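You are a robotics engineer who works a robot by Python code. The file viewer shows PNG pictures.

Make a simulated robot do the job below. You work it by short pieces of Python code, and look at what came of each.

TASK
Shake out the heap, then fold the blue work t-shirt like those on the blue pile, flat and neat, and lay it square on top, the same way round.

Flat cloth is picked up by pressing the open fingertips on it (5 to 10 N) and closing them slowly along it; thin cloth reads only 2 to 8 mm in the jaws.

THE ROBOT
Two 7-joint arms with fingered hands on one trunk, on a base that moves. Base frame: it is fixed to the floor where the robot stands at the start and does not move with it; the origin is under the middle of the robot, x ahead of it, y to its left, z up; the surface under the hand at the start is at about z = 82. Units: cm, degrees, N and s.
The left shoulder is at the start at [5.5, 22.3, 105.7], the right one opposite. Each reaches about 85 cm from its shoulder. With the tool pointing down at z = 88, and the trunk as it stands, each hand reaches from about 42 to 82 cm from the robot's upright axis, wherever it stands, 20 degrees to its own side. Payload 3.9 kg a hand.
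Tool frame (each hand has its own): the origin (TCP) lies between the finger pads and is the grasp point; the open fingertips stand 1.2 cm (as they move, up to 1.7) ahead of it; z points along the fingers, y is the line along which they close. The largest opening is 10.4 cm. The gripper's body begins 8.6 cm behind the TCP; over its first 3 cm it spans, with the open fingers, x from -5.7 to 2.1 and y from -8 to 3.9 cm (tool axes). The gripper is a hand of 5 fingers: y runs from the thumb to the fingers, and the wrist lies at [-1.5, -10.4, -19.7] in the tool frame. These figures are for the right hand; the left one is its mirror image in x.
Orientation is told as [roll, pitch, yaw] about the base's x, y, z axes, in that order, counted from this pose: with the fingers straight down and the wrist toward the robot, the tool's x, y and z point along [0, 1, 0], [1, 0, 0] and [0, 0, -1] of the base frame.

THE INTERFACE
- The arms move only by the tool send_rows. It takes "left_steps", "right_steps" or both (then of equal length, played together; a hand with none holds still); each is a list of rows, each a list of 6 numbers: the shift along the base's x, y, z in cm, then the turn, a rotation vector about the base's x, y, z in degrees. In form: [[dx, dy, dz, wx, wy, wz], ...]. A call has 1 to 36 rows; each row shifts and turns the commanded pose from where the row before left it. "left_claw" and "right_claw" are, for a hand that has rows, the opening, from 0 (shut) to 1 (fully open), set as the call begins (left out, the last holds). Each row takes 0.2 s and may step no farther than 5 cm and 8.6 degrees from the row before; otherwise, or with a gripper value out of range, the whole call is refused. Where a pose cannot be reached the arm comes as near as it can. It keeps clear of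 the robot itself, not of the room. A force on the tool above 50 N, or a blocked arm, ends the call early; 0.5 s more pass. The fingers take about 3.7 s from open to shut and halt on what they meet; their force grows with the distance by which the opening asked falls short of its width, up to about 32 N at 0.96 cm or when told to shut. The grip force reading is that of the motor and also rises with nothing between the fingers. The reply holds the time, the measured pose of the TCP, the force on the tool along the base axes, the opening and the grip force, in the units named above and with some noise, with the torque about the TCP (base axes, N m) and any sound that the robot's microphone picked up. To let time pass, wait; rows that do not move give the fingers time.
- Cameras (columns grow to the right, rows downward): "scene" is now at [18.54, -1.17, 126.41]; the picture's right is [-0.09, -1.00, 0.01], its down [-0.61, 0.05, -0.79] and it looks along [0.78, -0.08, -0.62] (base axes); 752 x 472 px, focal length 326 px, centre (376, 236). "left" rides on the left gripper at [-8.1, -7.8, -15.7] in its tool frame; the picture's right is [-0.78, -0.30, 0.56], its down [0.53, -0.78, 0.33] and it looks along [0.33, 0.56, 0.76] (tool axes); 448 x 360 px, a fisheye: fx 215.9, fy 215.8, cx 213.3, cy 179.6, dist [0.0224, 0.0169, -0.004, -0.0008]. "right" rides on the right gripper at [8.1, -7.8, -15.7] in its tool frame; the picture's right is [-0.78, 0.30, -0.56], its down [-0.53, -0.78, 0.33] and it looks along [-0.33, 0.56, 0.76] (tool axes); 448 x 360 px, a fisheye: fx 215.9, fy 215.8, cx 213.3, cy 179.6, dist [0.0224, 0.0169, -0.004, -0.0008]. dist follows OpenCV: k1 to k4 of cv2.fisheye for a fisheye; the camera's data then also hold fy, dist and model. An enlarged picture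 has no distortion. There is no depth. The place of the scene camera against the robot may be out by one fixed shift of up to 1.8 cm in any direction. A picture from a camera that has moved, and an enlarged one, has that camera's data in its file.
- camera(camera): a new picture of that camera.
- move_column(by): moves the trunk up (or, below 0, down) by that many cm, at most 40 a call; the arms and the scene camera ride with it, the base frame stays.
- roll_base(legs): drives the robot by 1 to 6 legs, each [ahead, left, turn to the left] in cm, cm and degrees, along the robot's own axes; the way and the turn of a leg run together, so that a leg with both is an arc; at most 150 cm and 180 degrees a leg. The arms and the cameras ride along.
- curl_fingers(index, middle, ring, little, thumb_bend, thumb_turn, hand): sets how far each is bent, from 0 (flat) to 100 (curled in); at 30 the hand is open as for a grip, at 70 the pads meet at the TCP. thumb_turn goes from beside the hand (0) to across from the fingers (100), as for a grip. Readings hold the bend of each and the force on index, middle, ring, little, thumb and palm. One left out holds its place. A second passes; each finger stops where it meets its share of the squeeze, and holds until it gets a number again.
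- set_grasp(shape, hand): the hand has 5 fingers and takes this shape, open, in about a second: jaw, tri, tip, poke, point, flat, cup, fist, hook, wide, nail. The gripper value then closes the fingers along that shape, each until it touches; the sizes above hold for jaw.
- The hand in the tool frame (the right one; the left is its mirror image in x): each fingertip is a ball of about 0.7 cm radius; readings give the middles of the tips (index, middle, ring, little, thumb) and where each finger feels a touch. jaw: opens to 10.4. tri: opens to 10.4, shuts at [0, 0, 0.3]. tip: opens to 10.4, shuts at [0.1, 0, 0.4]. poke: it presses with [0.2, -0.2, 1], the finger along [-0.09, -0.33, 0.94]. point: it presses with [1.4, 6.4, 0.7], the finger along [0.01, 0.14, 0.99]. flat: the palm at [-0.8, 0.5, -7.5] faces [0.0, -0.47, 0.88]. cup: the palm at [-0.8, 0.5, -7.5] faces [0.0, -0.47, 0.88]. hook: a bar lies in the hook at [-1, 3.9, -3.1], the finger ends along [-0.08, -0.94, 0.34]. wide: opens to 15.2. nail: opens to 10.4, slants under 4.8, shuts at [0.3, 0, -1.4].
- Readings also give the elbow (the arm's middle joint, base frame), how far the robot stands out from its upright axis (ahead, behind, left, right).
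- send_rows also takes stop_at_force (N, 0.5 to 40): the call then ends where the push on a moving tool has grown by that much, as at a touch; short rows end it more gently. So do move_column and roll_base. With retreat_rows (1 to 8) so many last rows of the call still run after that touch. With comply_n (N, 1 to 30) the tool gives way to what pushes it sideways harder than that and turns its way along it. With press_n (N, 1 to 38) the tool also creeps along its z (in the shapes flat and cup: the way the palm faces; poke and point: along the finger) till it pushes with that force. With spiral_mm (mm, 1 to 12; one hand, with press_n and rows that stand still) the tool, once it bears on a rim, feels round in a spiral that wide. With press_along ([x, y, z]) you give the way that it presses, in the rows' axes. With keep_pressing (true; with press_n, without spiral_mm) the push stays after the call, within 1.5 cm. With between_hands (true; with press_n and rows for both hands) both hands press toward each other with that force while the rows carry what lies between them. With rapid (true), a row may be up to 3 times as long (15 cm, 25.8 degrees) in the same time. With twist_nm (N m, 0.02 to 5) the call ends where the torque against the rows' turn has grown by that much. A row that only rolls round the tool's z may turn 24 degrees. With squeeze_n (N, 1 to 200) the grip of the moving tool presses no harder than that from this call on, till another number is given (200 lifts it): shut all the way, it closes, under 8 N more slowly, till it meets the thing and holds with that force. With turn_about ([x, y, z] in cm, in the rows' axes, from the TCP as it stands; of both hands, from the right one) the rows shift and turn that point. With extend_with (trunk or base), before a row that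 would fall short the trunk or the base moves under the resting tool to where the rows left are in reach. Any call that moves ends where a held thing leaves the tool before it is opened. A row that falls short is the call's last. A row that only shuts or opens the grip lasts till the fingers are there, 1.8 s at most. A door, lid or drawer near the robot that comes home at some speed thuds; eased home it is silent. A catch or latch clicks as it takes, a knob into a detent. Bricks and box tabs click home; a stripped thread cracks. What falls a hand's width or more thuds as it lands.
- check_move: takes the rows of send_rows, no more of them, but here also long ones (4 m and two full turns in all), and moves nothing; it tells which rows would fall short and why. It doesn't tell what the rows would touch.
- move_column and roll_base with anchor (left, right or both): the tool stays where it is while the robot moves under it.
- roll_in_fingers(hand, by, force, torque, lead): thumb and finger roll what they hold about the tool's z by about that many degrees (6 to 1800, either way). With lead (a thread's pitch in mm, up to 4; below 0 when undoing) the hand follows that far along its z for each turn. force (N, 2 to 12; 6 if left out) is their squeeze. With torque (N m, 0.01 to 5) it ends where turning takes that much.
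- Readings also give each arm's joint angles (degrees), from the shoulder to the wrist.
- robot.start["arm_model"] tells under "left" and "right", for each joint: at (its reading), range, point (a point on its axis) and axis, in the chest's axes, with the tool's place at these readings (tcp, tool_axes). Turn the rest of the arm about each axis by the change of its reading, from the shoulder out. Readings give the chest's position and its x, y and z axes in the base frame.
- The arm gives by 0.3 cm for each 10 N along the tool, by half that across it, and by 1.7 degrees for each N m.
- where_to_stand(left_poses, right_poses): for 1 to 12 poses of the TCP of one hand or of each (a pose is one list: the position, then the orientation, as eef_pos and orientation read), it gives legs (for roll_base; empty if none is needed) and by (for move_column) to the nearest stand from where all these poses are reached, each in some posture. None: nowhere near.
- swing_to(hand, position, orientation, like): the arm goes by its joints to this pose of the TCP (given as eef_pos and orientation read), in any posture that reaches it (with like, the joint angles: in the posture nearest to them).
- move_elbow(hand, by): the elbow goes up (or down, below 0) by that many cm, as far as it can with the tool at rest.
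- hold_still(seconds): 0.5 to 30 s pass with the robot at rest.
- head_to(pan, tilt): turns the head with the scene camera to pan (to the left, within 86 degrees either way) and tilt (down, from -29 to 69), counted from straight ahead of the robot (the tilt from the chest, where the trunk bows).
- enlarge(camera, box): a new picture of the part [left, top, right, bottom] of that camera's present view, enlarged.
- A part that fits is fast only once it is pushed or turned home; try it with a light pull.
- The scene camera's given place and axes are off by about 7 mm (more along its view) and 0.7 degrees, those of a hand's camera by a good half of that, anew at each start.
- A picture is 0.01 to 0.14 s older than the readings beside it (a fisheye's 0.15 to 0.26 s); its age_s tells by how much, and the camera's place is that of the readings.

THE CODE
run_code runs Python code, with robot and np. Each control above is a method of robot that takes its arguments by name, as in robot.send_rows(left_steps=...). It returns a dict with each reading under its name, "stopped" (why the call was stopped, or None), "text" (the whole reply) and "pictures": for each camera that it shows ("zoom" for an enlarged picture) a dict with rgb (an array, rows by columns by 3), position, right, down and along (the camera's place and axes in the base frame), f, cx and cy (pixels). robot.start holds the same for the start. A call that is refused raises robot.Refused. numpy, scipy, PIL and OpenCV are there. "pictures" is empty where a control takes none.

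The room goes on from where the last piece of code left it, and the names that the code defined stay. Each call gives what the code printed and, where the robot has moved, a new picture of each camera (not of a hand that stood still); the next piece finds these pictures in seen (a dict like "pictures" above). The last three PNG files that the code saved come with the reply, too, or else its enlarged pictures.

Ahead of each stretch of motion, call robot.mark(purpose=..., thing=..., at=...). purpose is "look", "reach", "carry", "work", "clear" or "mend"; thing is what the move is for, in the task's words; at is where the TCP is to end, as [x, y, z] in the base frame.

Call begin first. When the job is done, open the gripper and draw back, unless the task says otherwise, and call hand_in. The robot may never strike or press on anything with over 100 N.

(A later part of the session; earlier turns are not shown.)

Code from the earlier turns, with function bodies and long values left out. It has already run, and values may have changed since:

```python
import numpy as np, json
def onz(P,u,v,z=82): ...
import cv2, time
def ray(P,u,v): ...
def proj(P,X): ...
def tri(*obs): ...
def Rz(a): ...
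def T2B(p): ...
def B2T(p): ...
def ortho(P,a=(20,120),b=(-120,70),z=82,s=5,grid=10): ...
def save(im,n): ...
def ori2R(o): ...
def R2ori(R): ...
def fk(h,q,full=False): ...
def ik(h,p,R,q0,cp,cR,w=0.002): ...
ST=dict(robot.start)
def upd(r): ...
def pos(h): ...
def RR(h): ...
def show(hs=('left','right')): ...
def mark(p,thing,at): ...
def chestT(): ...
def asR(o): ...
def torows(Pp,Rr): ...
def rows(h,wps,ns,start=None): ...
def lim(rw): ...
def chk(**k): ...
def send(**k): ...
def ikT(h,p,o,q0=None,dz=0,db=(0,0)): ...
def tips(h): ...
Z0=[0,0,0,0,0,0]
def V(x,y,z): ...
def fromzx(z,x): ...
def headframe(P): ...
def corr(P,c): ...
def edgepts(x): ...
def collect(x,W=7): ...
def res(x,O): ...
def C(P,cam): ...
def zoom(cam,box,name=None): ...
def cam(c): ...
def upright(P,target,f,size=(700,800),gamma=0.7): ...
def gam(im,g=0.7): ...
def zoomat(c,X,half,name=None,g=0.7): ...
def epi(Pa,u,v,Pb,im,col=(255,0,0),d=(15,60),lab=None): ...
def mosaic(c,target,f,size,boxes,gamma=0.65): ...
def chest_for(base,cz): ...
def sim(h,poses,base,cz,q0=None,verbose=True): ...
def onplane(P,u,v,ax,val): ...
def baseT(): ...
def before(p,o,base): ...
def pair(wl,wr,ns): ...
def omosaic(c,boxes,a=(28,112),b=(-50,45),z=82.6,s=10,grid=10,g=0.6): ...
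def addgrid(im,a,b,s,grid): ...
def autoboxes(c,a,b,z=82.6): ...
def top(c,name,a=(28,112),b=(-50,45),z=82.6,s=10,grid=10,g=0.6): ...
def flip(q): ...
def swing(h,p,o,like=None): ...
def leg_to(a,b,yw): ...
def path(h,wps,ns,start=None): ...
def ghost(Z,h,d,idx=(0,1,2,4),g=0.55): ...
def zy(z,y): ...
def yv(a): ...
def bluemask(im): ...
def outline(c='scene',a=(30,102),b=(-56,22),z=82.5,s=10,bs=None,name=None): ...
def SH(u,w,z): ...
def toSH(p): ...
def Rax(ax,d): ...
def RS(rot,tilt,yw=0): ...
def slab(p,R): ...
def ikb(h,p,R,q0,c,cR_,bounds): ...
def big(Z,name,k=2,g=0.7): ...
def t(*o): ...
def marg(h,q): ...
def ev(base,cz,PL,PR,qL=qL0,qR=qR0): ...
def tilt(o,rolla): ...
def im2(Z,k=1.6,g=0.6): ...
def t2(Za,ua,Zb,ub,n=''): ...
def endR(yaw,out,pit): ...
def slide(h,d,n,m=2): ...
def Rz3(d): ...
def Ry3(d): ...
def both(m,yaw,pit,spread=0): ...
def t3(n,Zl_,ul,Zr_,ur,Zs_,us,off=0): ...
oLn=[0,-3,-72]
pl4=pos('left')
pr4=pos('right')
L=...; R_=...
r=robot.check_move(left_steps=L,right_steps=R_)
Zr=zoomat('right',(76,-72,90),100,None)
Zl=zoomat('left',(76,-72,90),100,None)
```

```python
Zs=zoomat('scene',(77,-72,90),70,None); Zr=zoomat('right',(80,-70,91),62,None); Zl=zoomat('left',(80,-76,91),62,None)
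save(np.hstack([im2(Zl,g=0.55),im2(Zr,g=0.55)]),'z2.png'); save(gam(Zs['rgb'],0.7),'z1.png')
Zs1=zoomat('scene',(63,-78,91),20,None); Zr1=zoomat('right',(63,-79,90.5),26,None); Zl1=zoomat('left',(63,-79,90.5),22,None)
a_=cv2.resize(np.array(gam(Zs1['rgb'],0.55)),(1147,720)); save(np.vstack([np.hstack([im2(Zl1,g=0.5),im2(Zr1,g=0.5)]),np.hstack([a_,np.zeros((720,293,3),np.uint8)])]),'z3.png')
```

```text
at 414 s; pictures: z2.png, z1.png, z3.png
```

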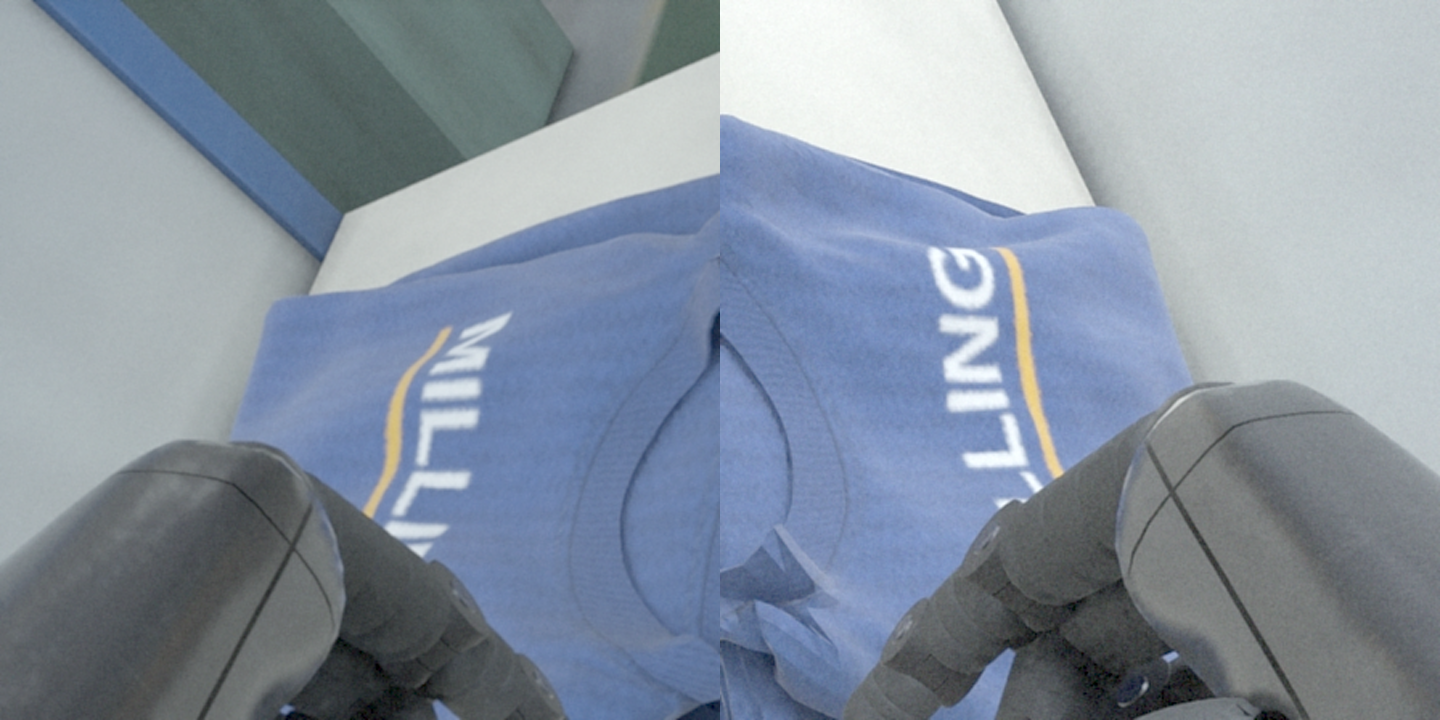

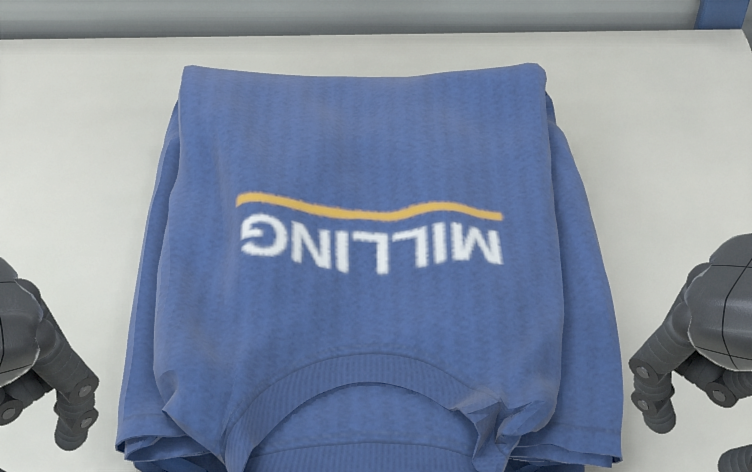

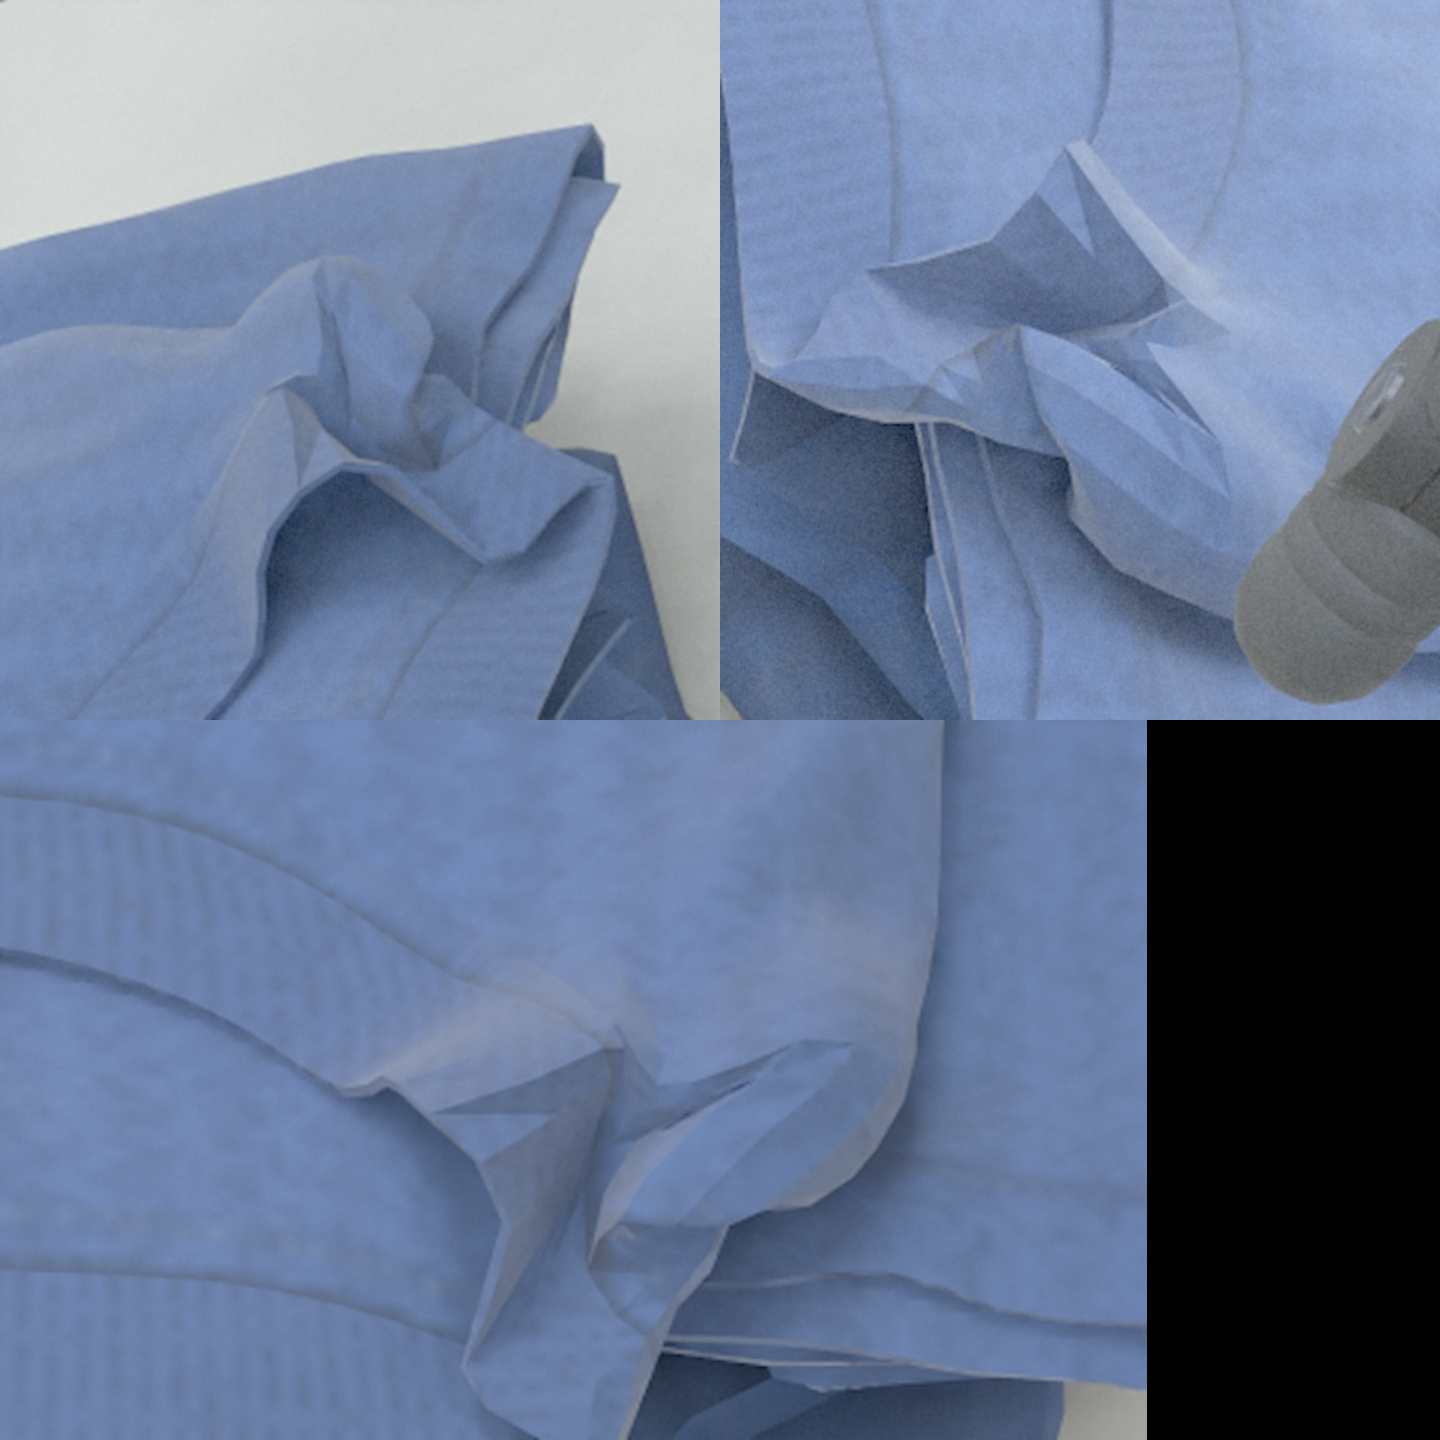

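```python
t3('line right end',Zl,(447,330),Zr,None,Zs,(502,217))
t3('M bottom right',Zl,(511,313),Zr,None,Zs,(502,264))
t3('I bottom',Zl,(479,387),Zr,None,Zs,(440,262))
t3('L bottom',Zl,(470,490),Zr,(966,455),Zs,(388,274))
t3('I2 bottom',Zl,None,Zr,(946,403),Zs,(343,272))
t3('line left end',Zl,None,Zr,(1000,247),Zs,(237,203))
t3('G bottom',Zl,None,Zr,(930,252),Zs,(243,249))
t3('far right corner',Zl,(272,303),Zr,None,Zs,(541,66))
t3('far left corner',Zl,None,Zr,(1125,213),Zs,(186,67))
s_=752/1147
def sc(u,v): return (u*s_,(v-720)*s_)
t3('rib peak',Zl1,(350,462),Zr1,(1078,143),Zs1,sc(385,1082))
t3('rib 2',Zl1,(385,467),Zr1,(1038,193),Zs1,sc(435,1110))
t3('rib tip',Zl1,(490,558),Zr1,(870,271),Zs1,sc(465,1365))
t3('rib/body',Zl1,(272,390),Zr1,(1180,297),Zs1,sc(615,1047))
t3('sh bump',Zl1,(325,262),Zr1,(1217,440),Zs1,sc(810,1042))
t3('sh knot',Zl1,(435,468),Zr1,(1020,326),Zs1,sc(600,1235))
t3('sh seam',Zl1,(440,375),Zr1,(1063,457),Zs1,sc(728,1227))
t3('hem corner R',Zl1,(592,126),Zr,None,Zs,(621,462))
```

```text
line right end [ 78.9 -80.1  90.1] [0.12, 0.12]
M bottom right [ 74.5 -79.6  90.5] [0.12, 0.12]
I bottom [ 74.6 -75.8  90.6] [0.11, 0.11]
L bottom [ 75.3 -72.3  89. ] [0.27, 0.37, 0.41]
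I2 bottom [ 75.1 -69.8  89.3] [0.2, 0.2]
line left end [ 79.2 -63.1  91.7] [0.36, 0.36]
G bottom [ 75.7 -63.6  91. ] [0.19, 0.19]
far right corner [ 92.6 -84.1  91.7] [0.19, 0.19]
far left corner [ 91.8 -58.5  92.1] [0.23, 0.23]
rib peak [ 62.6 -76.4  91.5] [0.58, 0.43, 0.52]
rib 2 [ 62.4 -76.8  91. ] [0.56, 0.26, 0.5]
rib tip [ 61.4 -76.9  88.7] [0.03, 0.21, 0.18]
rib/body [ 63.8 -78.5  91.2] [0.08, 0.22, 0.3]
sh bump [ 63.4 -80.5  91.5] [0.04, 0.17, 0.14]
sh knot [ 62.4 -78.2  89.6] [0.28, 0.42, 0.16]
sh seam [ 62.5 -79.8  89.6] [0.13, 0.35, 0.25]
hem corner R [ 61.4 -85.2  88.5] [0.22, 0.22]
at 414 s; pictures: none, as the robot has not moved
```

```python
mark('reach','blue work t-shirt (smooth flat)',(80,-81,88))
upd(robot.set_grasp(shape='flat',hand='left')); upd(robot.set_grasp(shape='flat',hand='right')); show()
for h in ('left','right'):
    T_=np.array(ST[h+'_fingertips']); print(h,T_.round(1).tolist())
    for pit in (20,24,28):
        R=ori2R([0,-pit,0]); print(pit,(T_@R.T).round(1).tolist(),'palm',(R@[-0.8,0.5,-7.5]).round(1),'wrist',(R@[-1.5,-10.4,-19.7]).round(1))
Zs=zoomat('scene',(58,-82,102),70,'z1.png')
```

```text
left T [ 55.9 -56.   99.1] ori [ -0.  -8. -55.] gap 9.58 grip 0.0 F [0.0, -0.1, 0.2] ff [0.0, 0.1, 0.0, 0.1, 0.0, 0.0] q [72, 69, -86, 130, 68, -40, 13]
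right T [ 55.9 -86.1  99. ] ori [ 0. -8. 52.] gap 9.58 grip 0.0 F [-0.2, 0.7, -0.2] ff [0.1, 0.1, 0.0, 0.0, 0.0, 0.1] q [42, 61, -49, 127, 68, -55, 3]
base T [ 17.8 -69.7] -2.3 chest [ 15.5 -69.9 124.8] bow 0.2 trunk [-36.2, 2.9] out [47.0, 32.0, 59.0, 58.0] t 415.6
left [[-1.1, 9.6, -2.6], [1.1, 10.6, -1.9], [3.3, 9.7, -2.4], [5.5, 7.6, -3.7], [-4.0, 5.8, -4.7]]
20 [[8.1, -1.1, 5.7], [9.3, 1.1, 5.4], [8.3, 3.3, 5.6], [5.9, 5.5, 6.1], [3.8, -4.0, 6.4]] palm [-2.1 -0.8  7.2] wrist [-16.5  -1.5  15. ]
24 [[7.7, -1.1, 6.2], [8.9, 1.1, 6.1], [7.9, 3.3, 6.1], [5.4, 5.5, 6.5], [3.4, -4.0, 6.6]] palm [-2.6 -0.8  7.1] wrist [-17.5  -1.5  13.8]
28 [[7.2, -1.1, 6.7], [8.4, 1.1, 6.7], [7.5, 3.3, 6.7], [5.0, 5.5, 6.9], [2.9, -4.0, 6.8]] palm [-3.1 -0.8  6.9] wrist [-18.4  -1.5  12.5]
right [[1.0, 9.4, -2.3], [-1.1, 10.0, -1.4], [-3.2, 9.0, -1.5], [-5.6, 6.6, -2.7], [4.7, 5.2, -4.6]]
20 [[8.1, 1.0, 5.4], [8.9, -1.1, 4.7], [7.9, -3.2, 4.5], [5.3, -5.6, 4.8], [3.3, 4.7, 6.2]] palm [-2.1 -0.8  7.2] wrist [-16.5  -1.5  15. ]
24 [[7.7, 1.0, 6.0], [8.6, -1.1, 5.3], [7.6, -3.2, 5.0], [4.9, -5.7, 5.2], [2.9, 4.7, 6.4]] palm [-2.6 -0.8  7.1] wrist [-17.5  -1.5  13.8]
28 [[7.2, 1.0, 6.5], [8.2, -1.1, 5.9], [7.2, -3.2, 5.6], [4.6, -5.6, 5.5], [2.4, 4.7, 6.6]] palm [-3.1 -0.8  6.9] wrist [-18.4  -1.5  12.5]
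at 416 s; pictures: scene, right, left, z1.png
```

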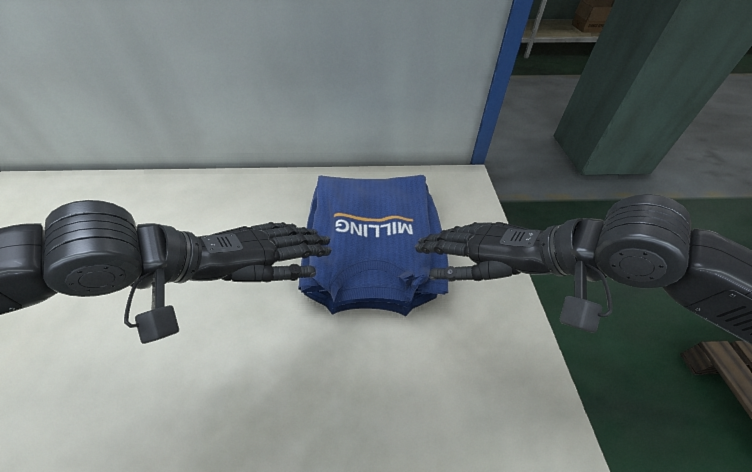

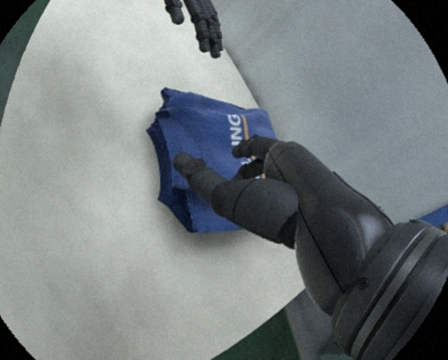

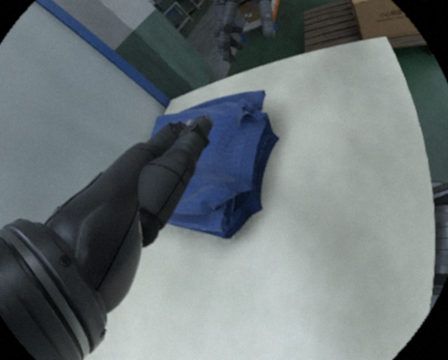

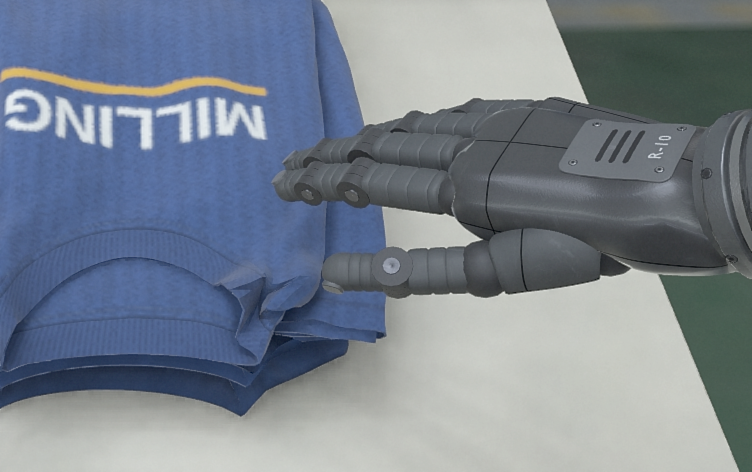

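```python
fL=np.array([81.3,-61.4,88.6]); fR=np.array([81.3,-81.0,88.6]); oLf=[0,-21,-13]; oRf=[0,-21,11]
L,R_=pair([((69,-59.5,93.5),[0,-16,-30]),(fL,oLf)],[((69,-82.8,93.5),[0,-16,28]),(fR,oRf)],[6,7])
r=robot.check_move(left_steps=L,right_steps=R_); print(lim(L),lim(R_),r['text'][:500])
if 'every row is in reach' in r['text']:
    send(left_steps=L,right_steps=R_)
    mark('work','blue work t-shirt (smooth flat)',fR+[0,0,-4.4])
    L,R_=pair([(fL+[0,0,-4.5],None)],[(fR+[0,0,-4.5],None)],[9])
    send(left_steps=L,right_steps=R_,stop_at_force=2.5); show()
    for h in ('left','right'): print(h,np.array([B2T(x) for x in tips(h)]).round(1).tolist())
    Zs=zoomat('scene',(77,-72,90),70,'z1.png')
```

```text
(np.float64(2.8), np.float64(4.4), 13) (np.float64(2.8), np.float64(4.2), 13) every row is in reach
left fingertips at the last pose, as now bent (base frame): [[105.4, -30.7, 94.3], [106.3, -28.4, 94.1], [105.0, -26.3, 94.2], [102.4, -24.4, 94.7], [101.3, -34.1, 94.9]]
right fingertips at the last pose, as now bent (base frame): [[110.1, -44.1, 94.2], [111.9, -45.4, 93.5], [112.0, -47.8, 93.4], [111.1, -51.1, 93.7], [104.2, -43.3, 94.8]]
left T [ 81.3 -61.4  84.2] ori [  0. -21. -13.] gap 9.58 grip 0.1 F [0.4, -0.1, 1.7] ff [0.0, 0.0, 0.1, 0.0, 0.1, 0.0] q [50, 27, -72, 75, 4, -38, 64]
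right T [ 81.3 -80.9  84.2] ori [ -0. -21.  11.] gap 0.0 grip 0.0 F [0.0, 0.7, 1.3] ff [0.0, 0.1, 0.0, 0.0, 0.0, 0.0] q [38, 17, -48, 72, 6, -38, 38]
base T [ 17.8 -69.7] -2.3 chest [ 15.7 -69.9 124.8] bow 0.3 trunk [-36.2, 2.9] out [74.0, 32.0, 43.0, 38.0] t 421.2
left [[88.8, -64.3, 90.0], [90.5, -62.4, 89.8], [90.2, -60.1, 89.9], [88.1, -57.3, 90.4], [84.0, -66.1, 90.6]]
right [[89.1, -78.2, 90.0], [90.5, -80.2, 89.9], [90.1, -82.6, 90.0], [88.1, -85.1, 90.4], [84.1, -76.2, 90.6]]
at 422 s; pictures: scene, right, left, z1.png
```

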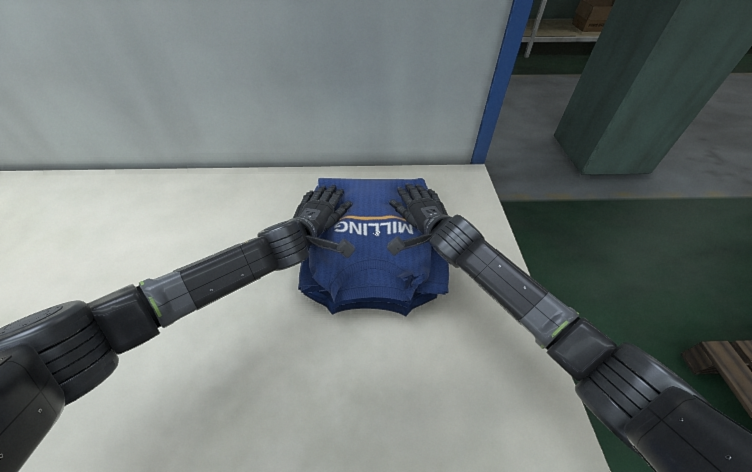

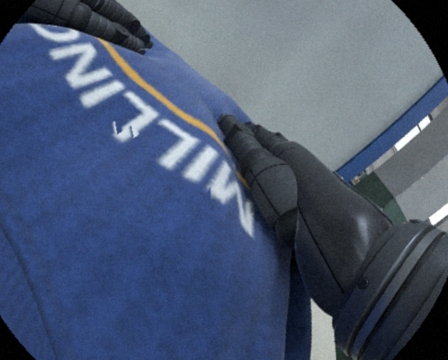

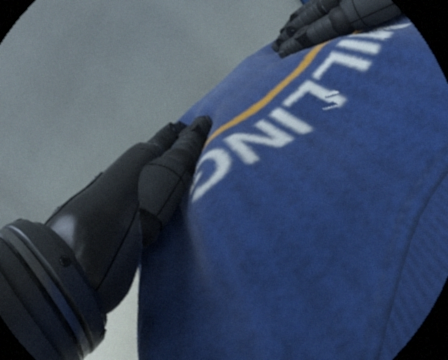

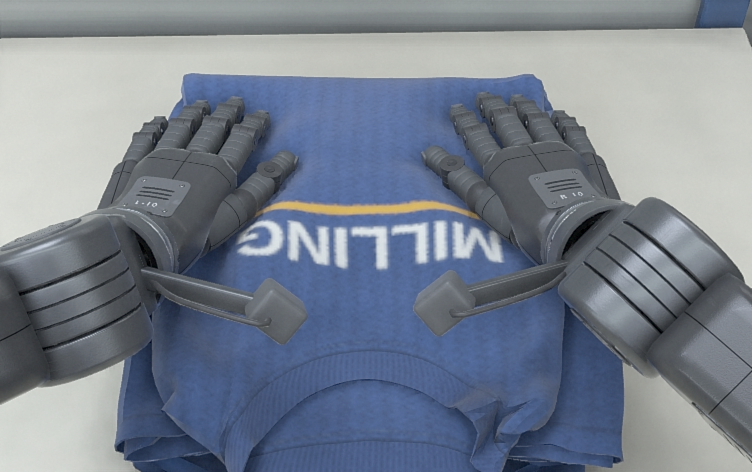

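```python
pl5=pos('left'); pr5=pos('right')
mark('work','blue work t-shirt (square it on the pile)',pr5+[1.7,0,0])
L,R_=pair([(pl5+[2.2,0,-0.1],None)],[(pr5+[1.7,0,-0.1],None)],[7])
send(left_steps=L,right_steps=R_); show()
Zs=zoomat('scene',(75,-72,90),75,'z1.png')
top('scene','top1.png',a=(52,104),b=(-95,-48),z=90.3,s=14,grid=5)
```

```text
left T [ 83.4 -61.4  84. ] ori [  0. -21. -13.] gap 9.58 grip 0.0 F [-0.7, -0.3, 1.3] ff [0.1, 0.0, 0.0, 0.1, 0.0, 0.1] q [52, 24, -72, 69, 6, -35, 63]
right T [ 83.  -81.   84.1] ori [ -0. -21.  11.] gap 0.0 grip 0.0 F [-1.3, 0.1, 1.7] ff [0.0, 0.0, 0.0, 0.0, 0.0, 0.1] q [41, 15, -48, 66, 7, -36, 37]
base T [ 17.8 -69.7] -2.3 chest [ 15.7 -69.9 124.8] bow 0.3 trunk [-36.2, 2.9] out [75.0, 32.0, 42.0, 38.0] t 423.5
at 426 s; pictures: scene, right, left, z1.png, top1.png
```

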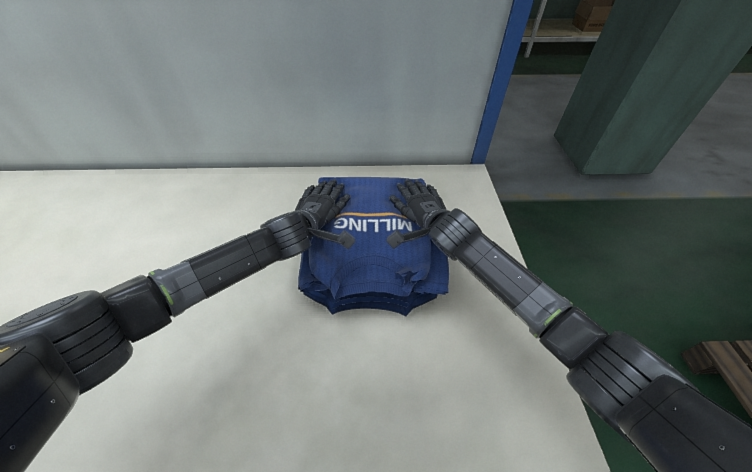

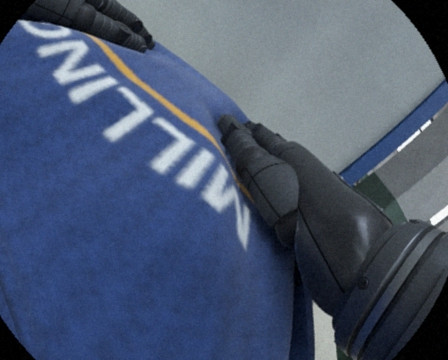

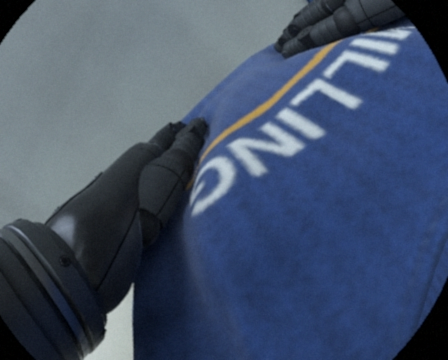

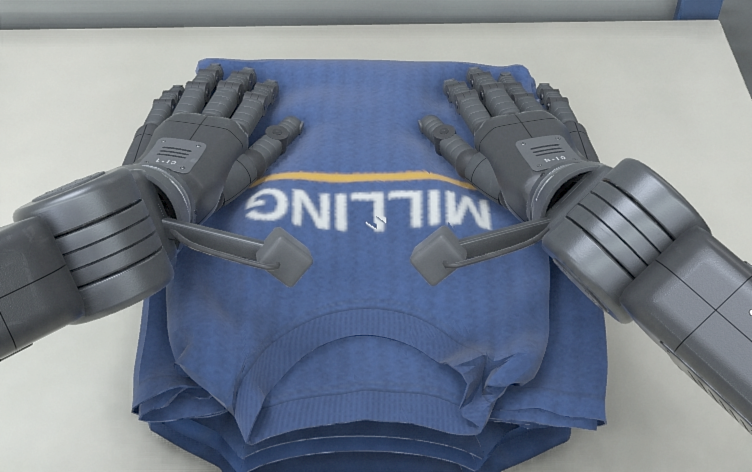

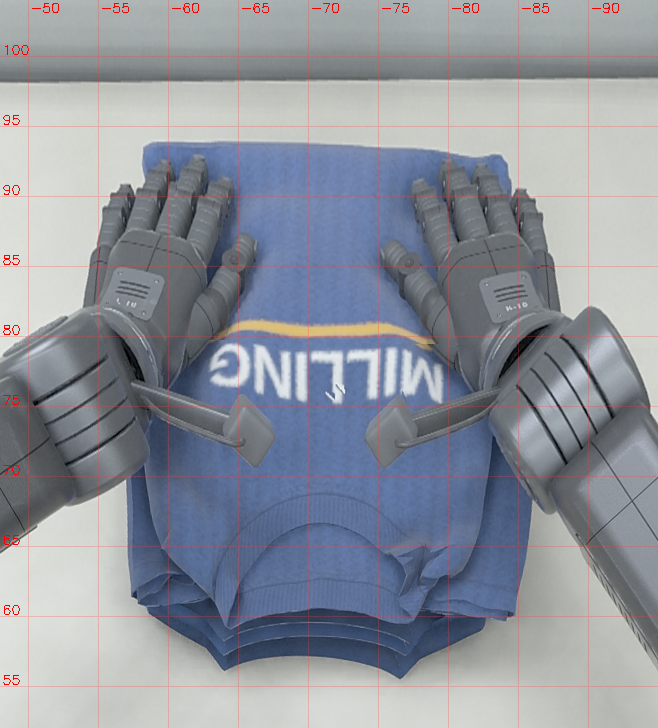

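```python
pl5=pos('left'); pr5=pos('right')
mark('clear','blue work t-shirt',(64,-89,98))
L,R_=pair([(pl5+[0,0,5],None),((65,-51,98),[0,-15,-22])],[(pr5+[0,0,5],None),((62,-89,98),[0,-12,28])],[4,9])
r=robot.check_move(left_steps=L,right_steps=R_); print(lim(L),lim(R_),r['text'][:100])
if 'every row is in reach' in r['text']:
    send(left_steps=L,right_steps=R_); show()
Zs=zoomat('scene',(75,-72,90),75,'z1.png')
Zr=zoomat('right',(76,-72,90),100,None); Zl=zoomat('left',(76,-72,90),100,None)
save(np.hstack([im2(Zl,g=0.55),im2(Zr,g=0.55)]),'z2.png')
top('scene','top1.png',a=(52,104),b=(-95,-48),z=89.5,s=14,grid=5)
```

```text
(np.float64(3.4), np.float64(1.2), 13) (np.float64(3.6), np.float64(2.2), 13) every row is in reach
left fingertips at the last pose, as now bent (base frame): [[87.0, -27.7, 102
left T [ 65. -51.  98.] ori [ -0. -15. -22.] gap 9.58 grip 0.1 F [0.3, 0.1, 0.0] ff [0.0, 0.1, 0.0, 0.0, 0.1, 0.1] q [57, 66, -73, 124, 33, -48, 54]
right T [ 62.  -89.   97.9] ori [ -0. -12.  28.] gap 9.58 grip 0.0 F [-0.4, 0.6, -0.3] ff [0.1, 0.0, 0.0, 0.0, 0.0, 0.0] q [35, 56, -44, 124, 44, -58, 27]
base T [ 17.8 -69.7] -2.3 chest [ 15.6 -69.9 124.8] bow 0.3 trunk [-36.2, 2.9] out [57.0, 32.0, 59.0, 56.0] t 429.1
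at 429 s; pictures: scene, right, left, z1.png, z2.png, top1.png
```

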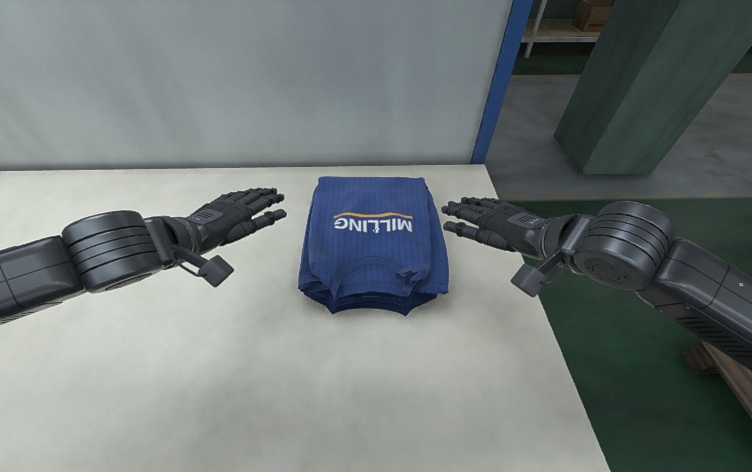

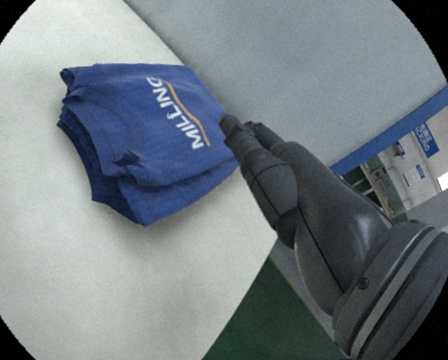

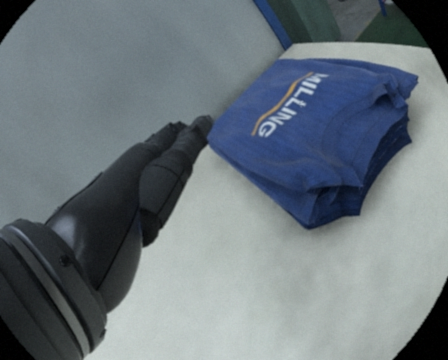

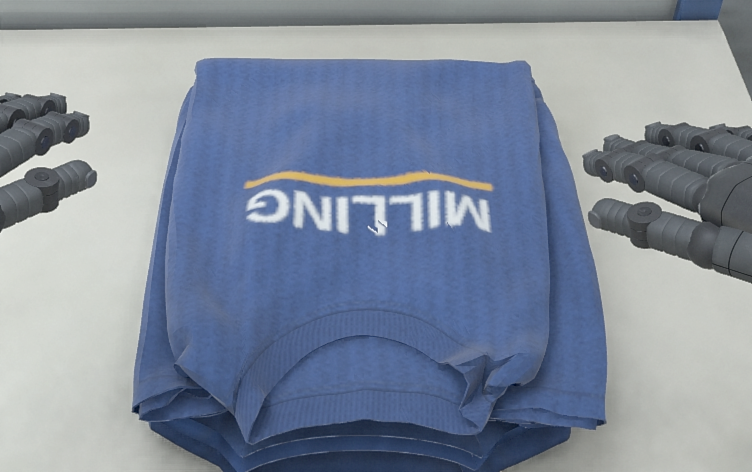

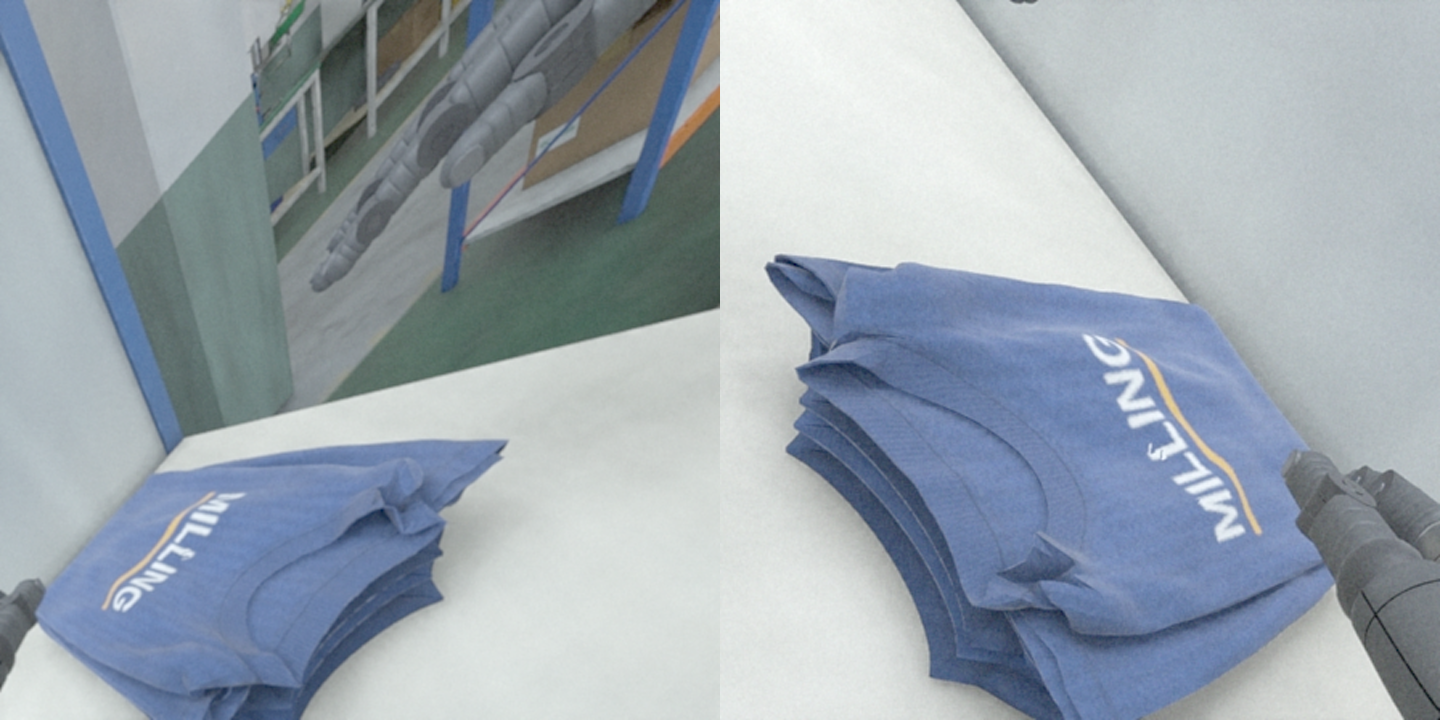

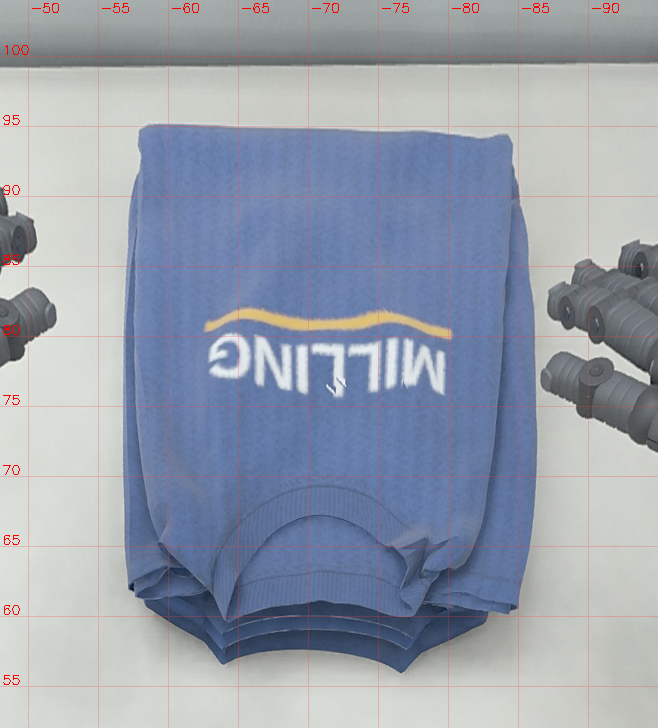

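```python
Zs=zoomat('scene',(77,-72,90),70,None); Zr=zoomat('right',(84,-70,90),70,None); Zl=zoomat('left',(84,-73,90),66,None)
save(np.hstack([im2(Zl,g=0.55),im2(Zr,g=0.55)]),'z2.png'); save(gam(Zs['rgb'],0.7),'z1.png')
Zs1=zoomat('scene',(64,-79,90.5),20,None); Zr1=zoomat('right',(64,-79,90.5),32,None); Zl1=zoomat('left',(64,-79,90.5),24,None)
a_=cv2.resize(np.array(gam(Zs1['rgb'],0.55)),(1147,720)); save(np.vstack([np.hstack([im2(Zl1,g=0.5),im2(Zr1,g=0.5)]),np.hstack([a_,np.zeros((720,293,3),np.uint8)])]),'z3.png')
```

```text
at 429 s; pictures: z2.png, z1.png, z3.png
```

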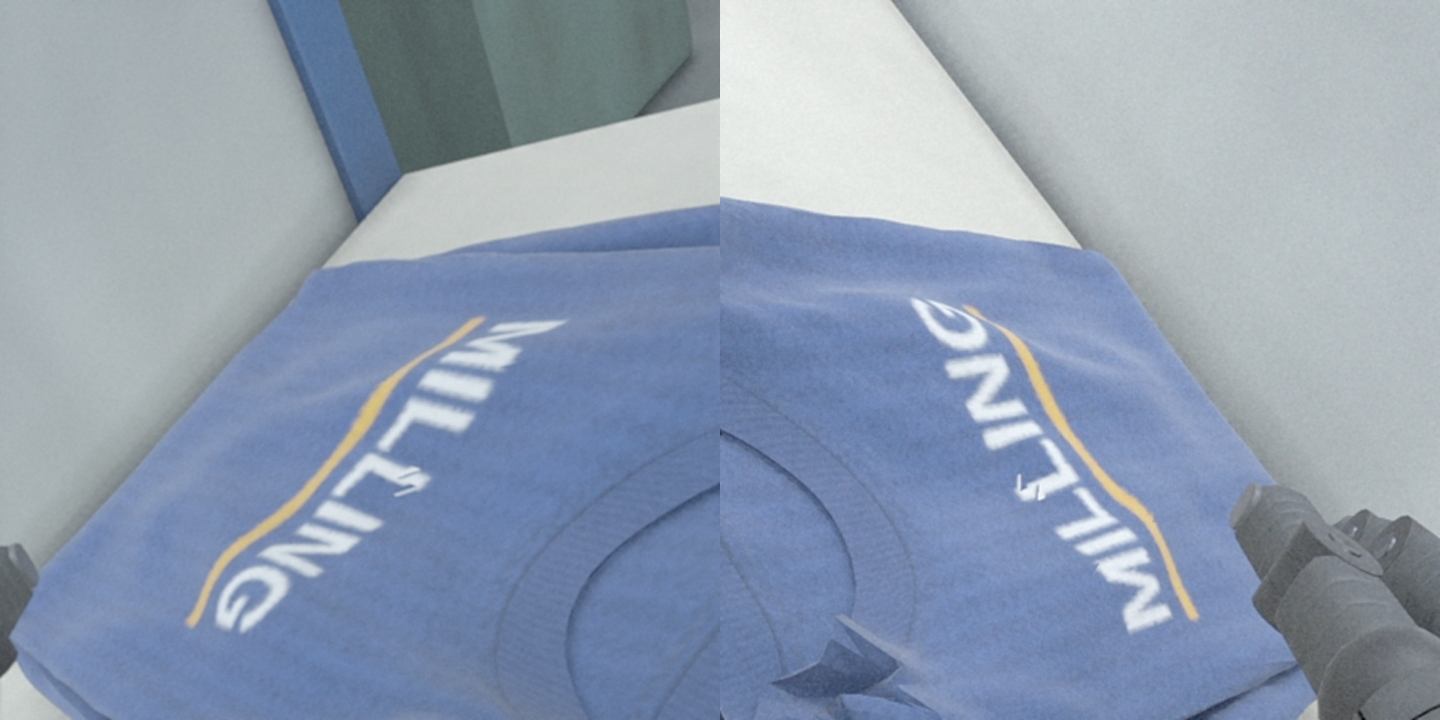

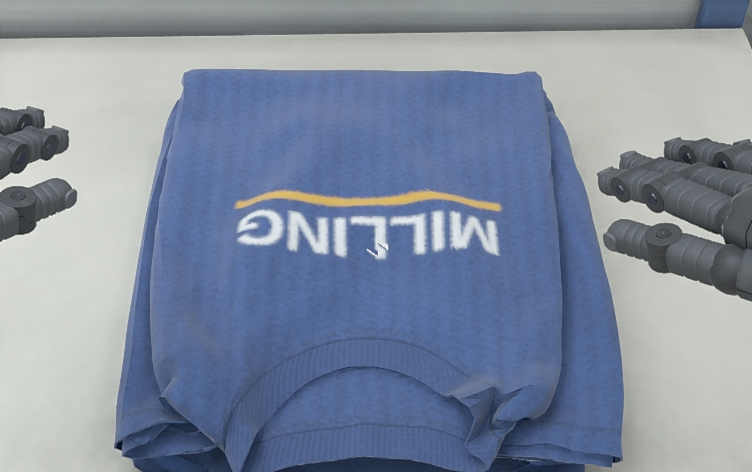

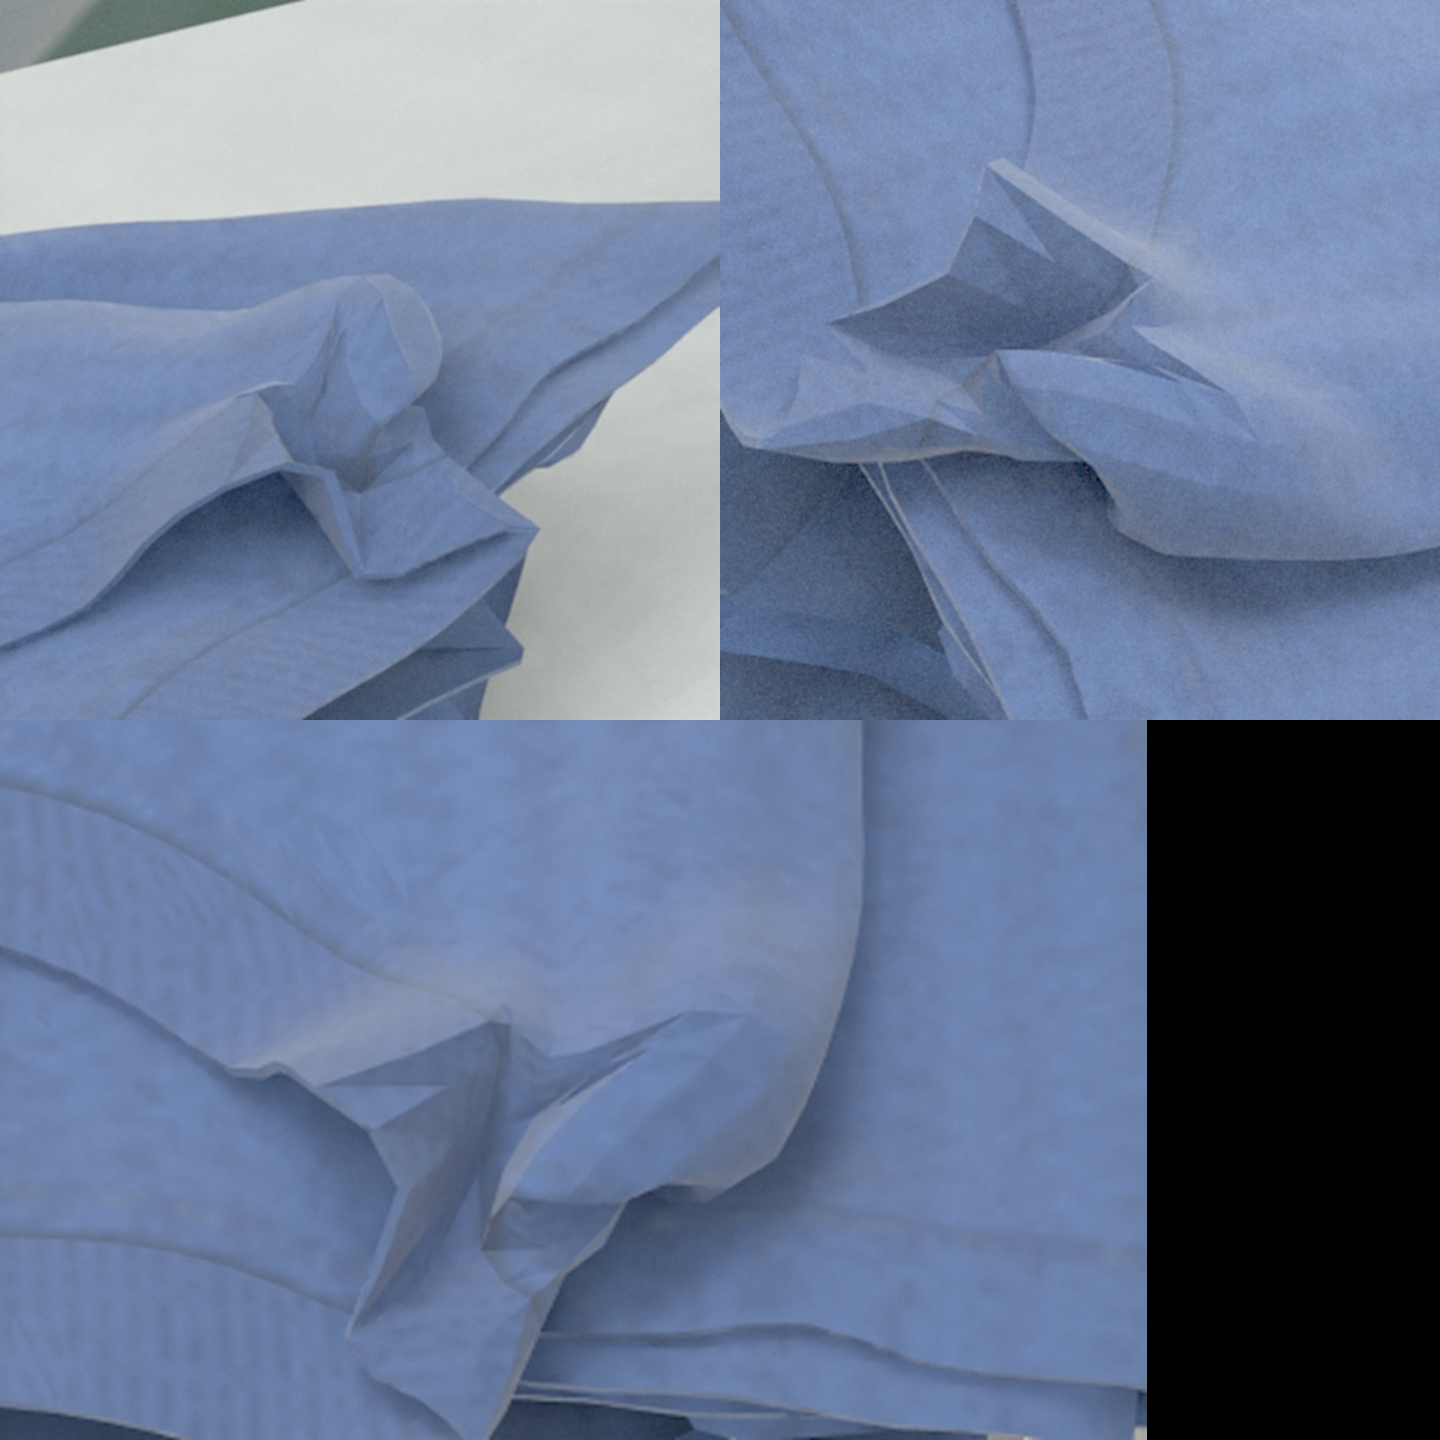

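```python
t3('line right end',Zl,(481,319),Zr,(1195,618),Zs,(501,208))
t3('line left end',Zl,(191,626),Zr,(966,307),Zs,(235,206))
t3('M bottom right',Zl,(566,321),Zr,(1130,633),Zs,(499,255))
t3('I2 bottom',Zl,(382,525),Zr,(988,442),Zs,(341,256))
t3('far right corner',Zl,(318,270),Zr,None,Zs,(536,73))
t3('far left corner',Zl,None,Zr,(1098,253),Zs,(188,71))
t3('rib peak',Zl1,(292,463),Zr1,(995,162),Zs1,sc(277,1068))
t3('rib tip',Zl1,(360,575),Zr1,(830,323),Zs1,sc(348,1333))
t3('rib/body',Zl1,(255,393),Zr1,(1140,272),Zs1,sc(503,1020))
t3('sh bump',Zl1,(362,280),Zr1,(1228,393),Zs1,sc(690,1014))
t3('sh knot',Zl1,(378,425),Zr1,(1000,352),Zs1,sc(497,1200))
t3('sh seam',Zl1,(415,408),Zr1,(1082,462),Zs1,sc(627,1200))
t3('neck pt',Zl1,(538,530),Zr1,(748,445),Zs1,sc(480,1450))
t3('sh corner',Zl1,None,Zr1,(1118,530),Zs1,sc(712,1200))
```

```text
line right end [ 79.7 -80.3  90.1] [0.08, 0.22, 0.18]
line left end [ 80.3 -62.8  90. ] [0.08, 0.18, 0.2]
M bottom right [ 75.4 -79.8  90.1] [0.05, 0.17, 0.2]
I2 bottom [ 75.9 -69.8  89.7] [0.13, 0.25, 0.23]
far right corner [ 92.9 -84.   90.5] [0.06, 0.06]
far left corner [ 94.2 -58.3  90.1] [0.06, 0.06]
rib peak [ 63.3 -76.2  91.7] [0.5, 0.47, 0.55]
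rib tip [ 62.1 -76.6  89.1] [0.08, 0.16, 0.14]
rib/body [ 64.4 -78.3  91.4] [0.07, 0.18, 0.15]
sh bump [ 64.1 -80.2  91.9] [0.09, 0.18, 0.19]
sh knot [ 62.7 -78.2  90.6] [0.11, 0.19, 0.26]
sh seam [ 63.1 -79.6  89.9] [0.2, 0.27, 0.19]
neck pt [ 60.5 -77.8  89.1] [0.05, 0.02, 0.05]
sh corner [ 63.7 -80.5  89.1] [0.08, 0.08]
at 429 s; pictures: none, as the robot has not moved
```

```python
sR=np.array([64.2,-81.45,90.45]); oS=[0,0,72]
mark('reach','blue work t-shirt (right shoulder)',sR)
upd(robot.set_grasp(shape='tip',hand='right'))
rw=rows('right',[(sR+[0,-0.5,5.2],[0,-2,68]),(sR+[0,0,3.3],oS)],[11,4])
r=robot.check_move(right_steps=rw); print(lim(rw),r['text'][:100])
if 'every row is in reach' in r['text']:
    send(right_steps=rw,right_claw=0.25); show(('right',))
    print(np.array([B2T(x) for x in tips('right')]).round(1).tolist())
    Zs1=zoomat('scene',(64,-80,91),24,None); Zl1=zoomat('left',(64,-80,91),30,None); Zr1=zoomat('right',(64,-80,90.5),50,None)
    d=[0,0,-3.3]
    save(np.hstack([cv2.resize(np.array(ghost(Zl1,'right',d,idx=(0,4))),(720,720)),cv2.resize(np.array(ghost(Zr1,'right',d,idx=(0,4))),(720,720))]),'z2.png')
    save(ghost(Zs1,'right',d,idx=(0,4)),'z1.png')
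```

```text
(np.float64(0.9), np.float64(3.7), 15) every row is in reach
right fingertips at the last pose, as now bent (base frame): [[87.6, -49.4, 93
right T [ 64.2 -81.4  93.7] ori [ 0. -0. 72.] gap 2.44 grip 0.0 F [-0.6, 0.6, -0.5] ff [0.0, 0.1, 0.0, 0.0, 0.0, 0.0] q [52, 38, -56, 96, 79, -67, -29]
base T [ 17.8 -69.7] -2.3 chest [ 15.6 -69.8 124.8] bow 0.3 trunk [-36.2, 2.9] out [57.0, 32.0, 59.0, 49.0] t 433.8
[[64.8, -79.5, 93.3], [65.0, -82.1, 98.4], [66.4, -82.9, 99.3], [67.5, -83.3, 100.0], [63.6, -83.4, 93.4]]
at 434 s; pictures: scene, right, z2.png, z1.png
```

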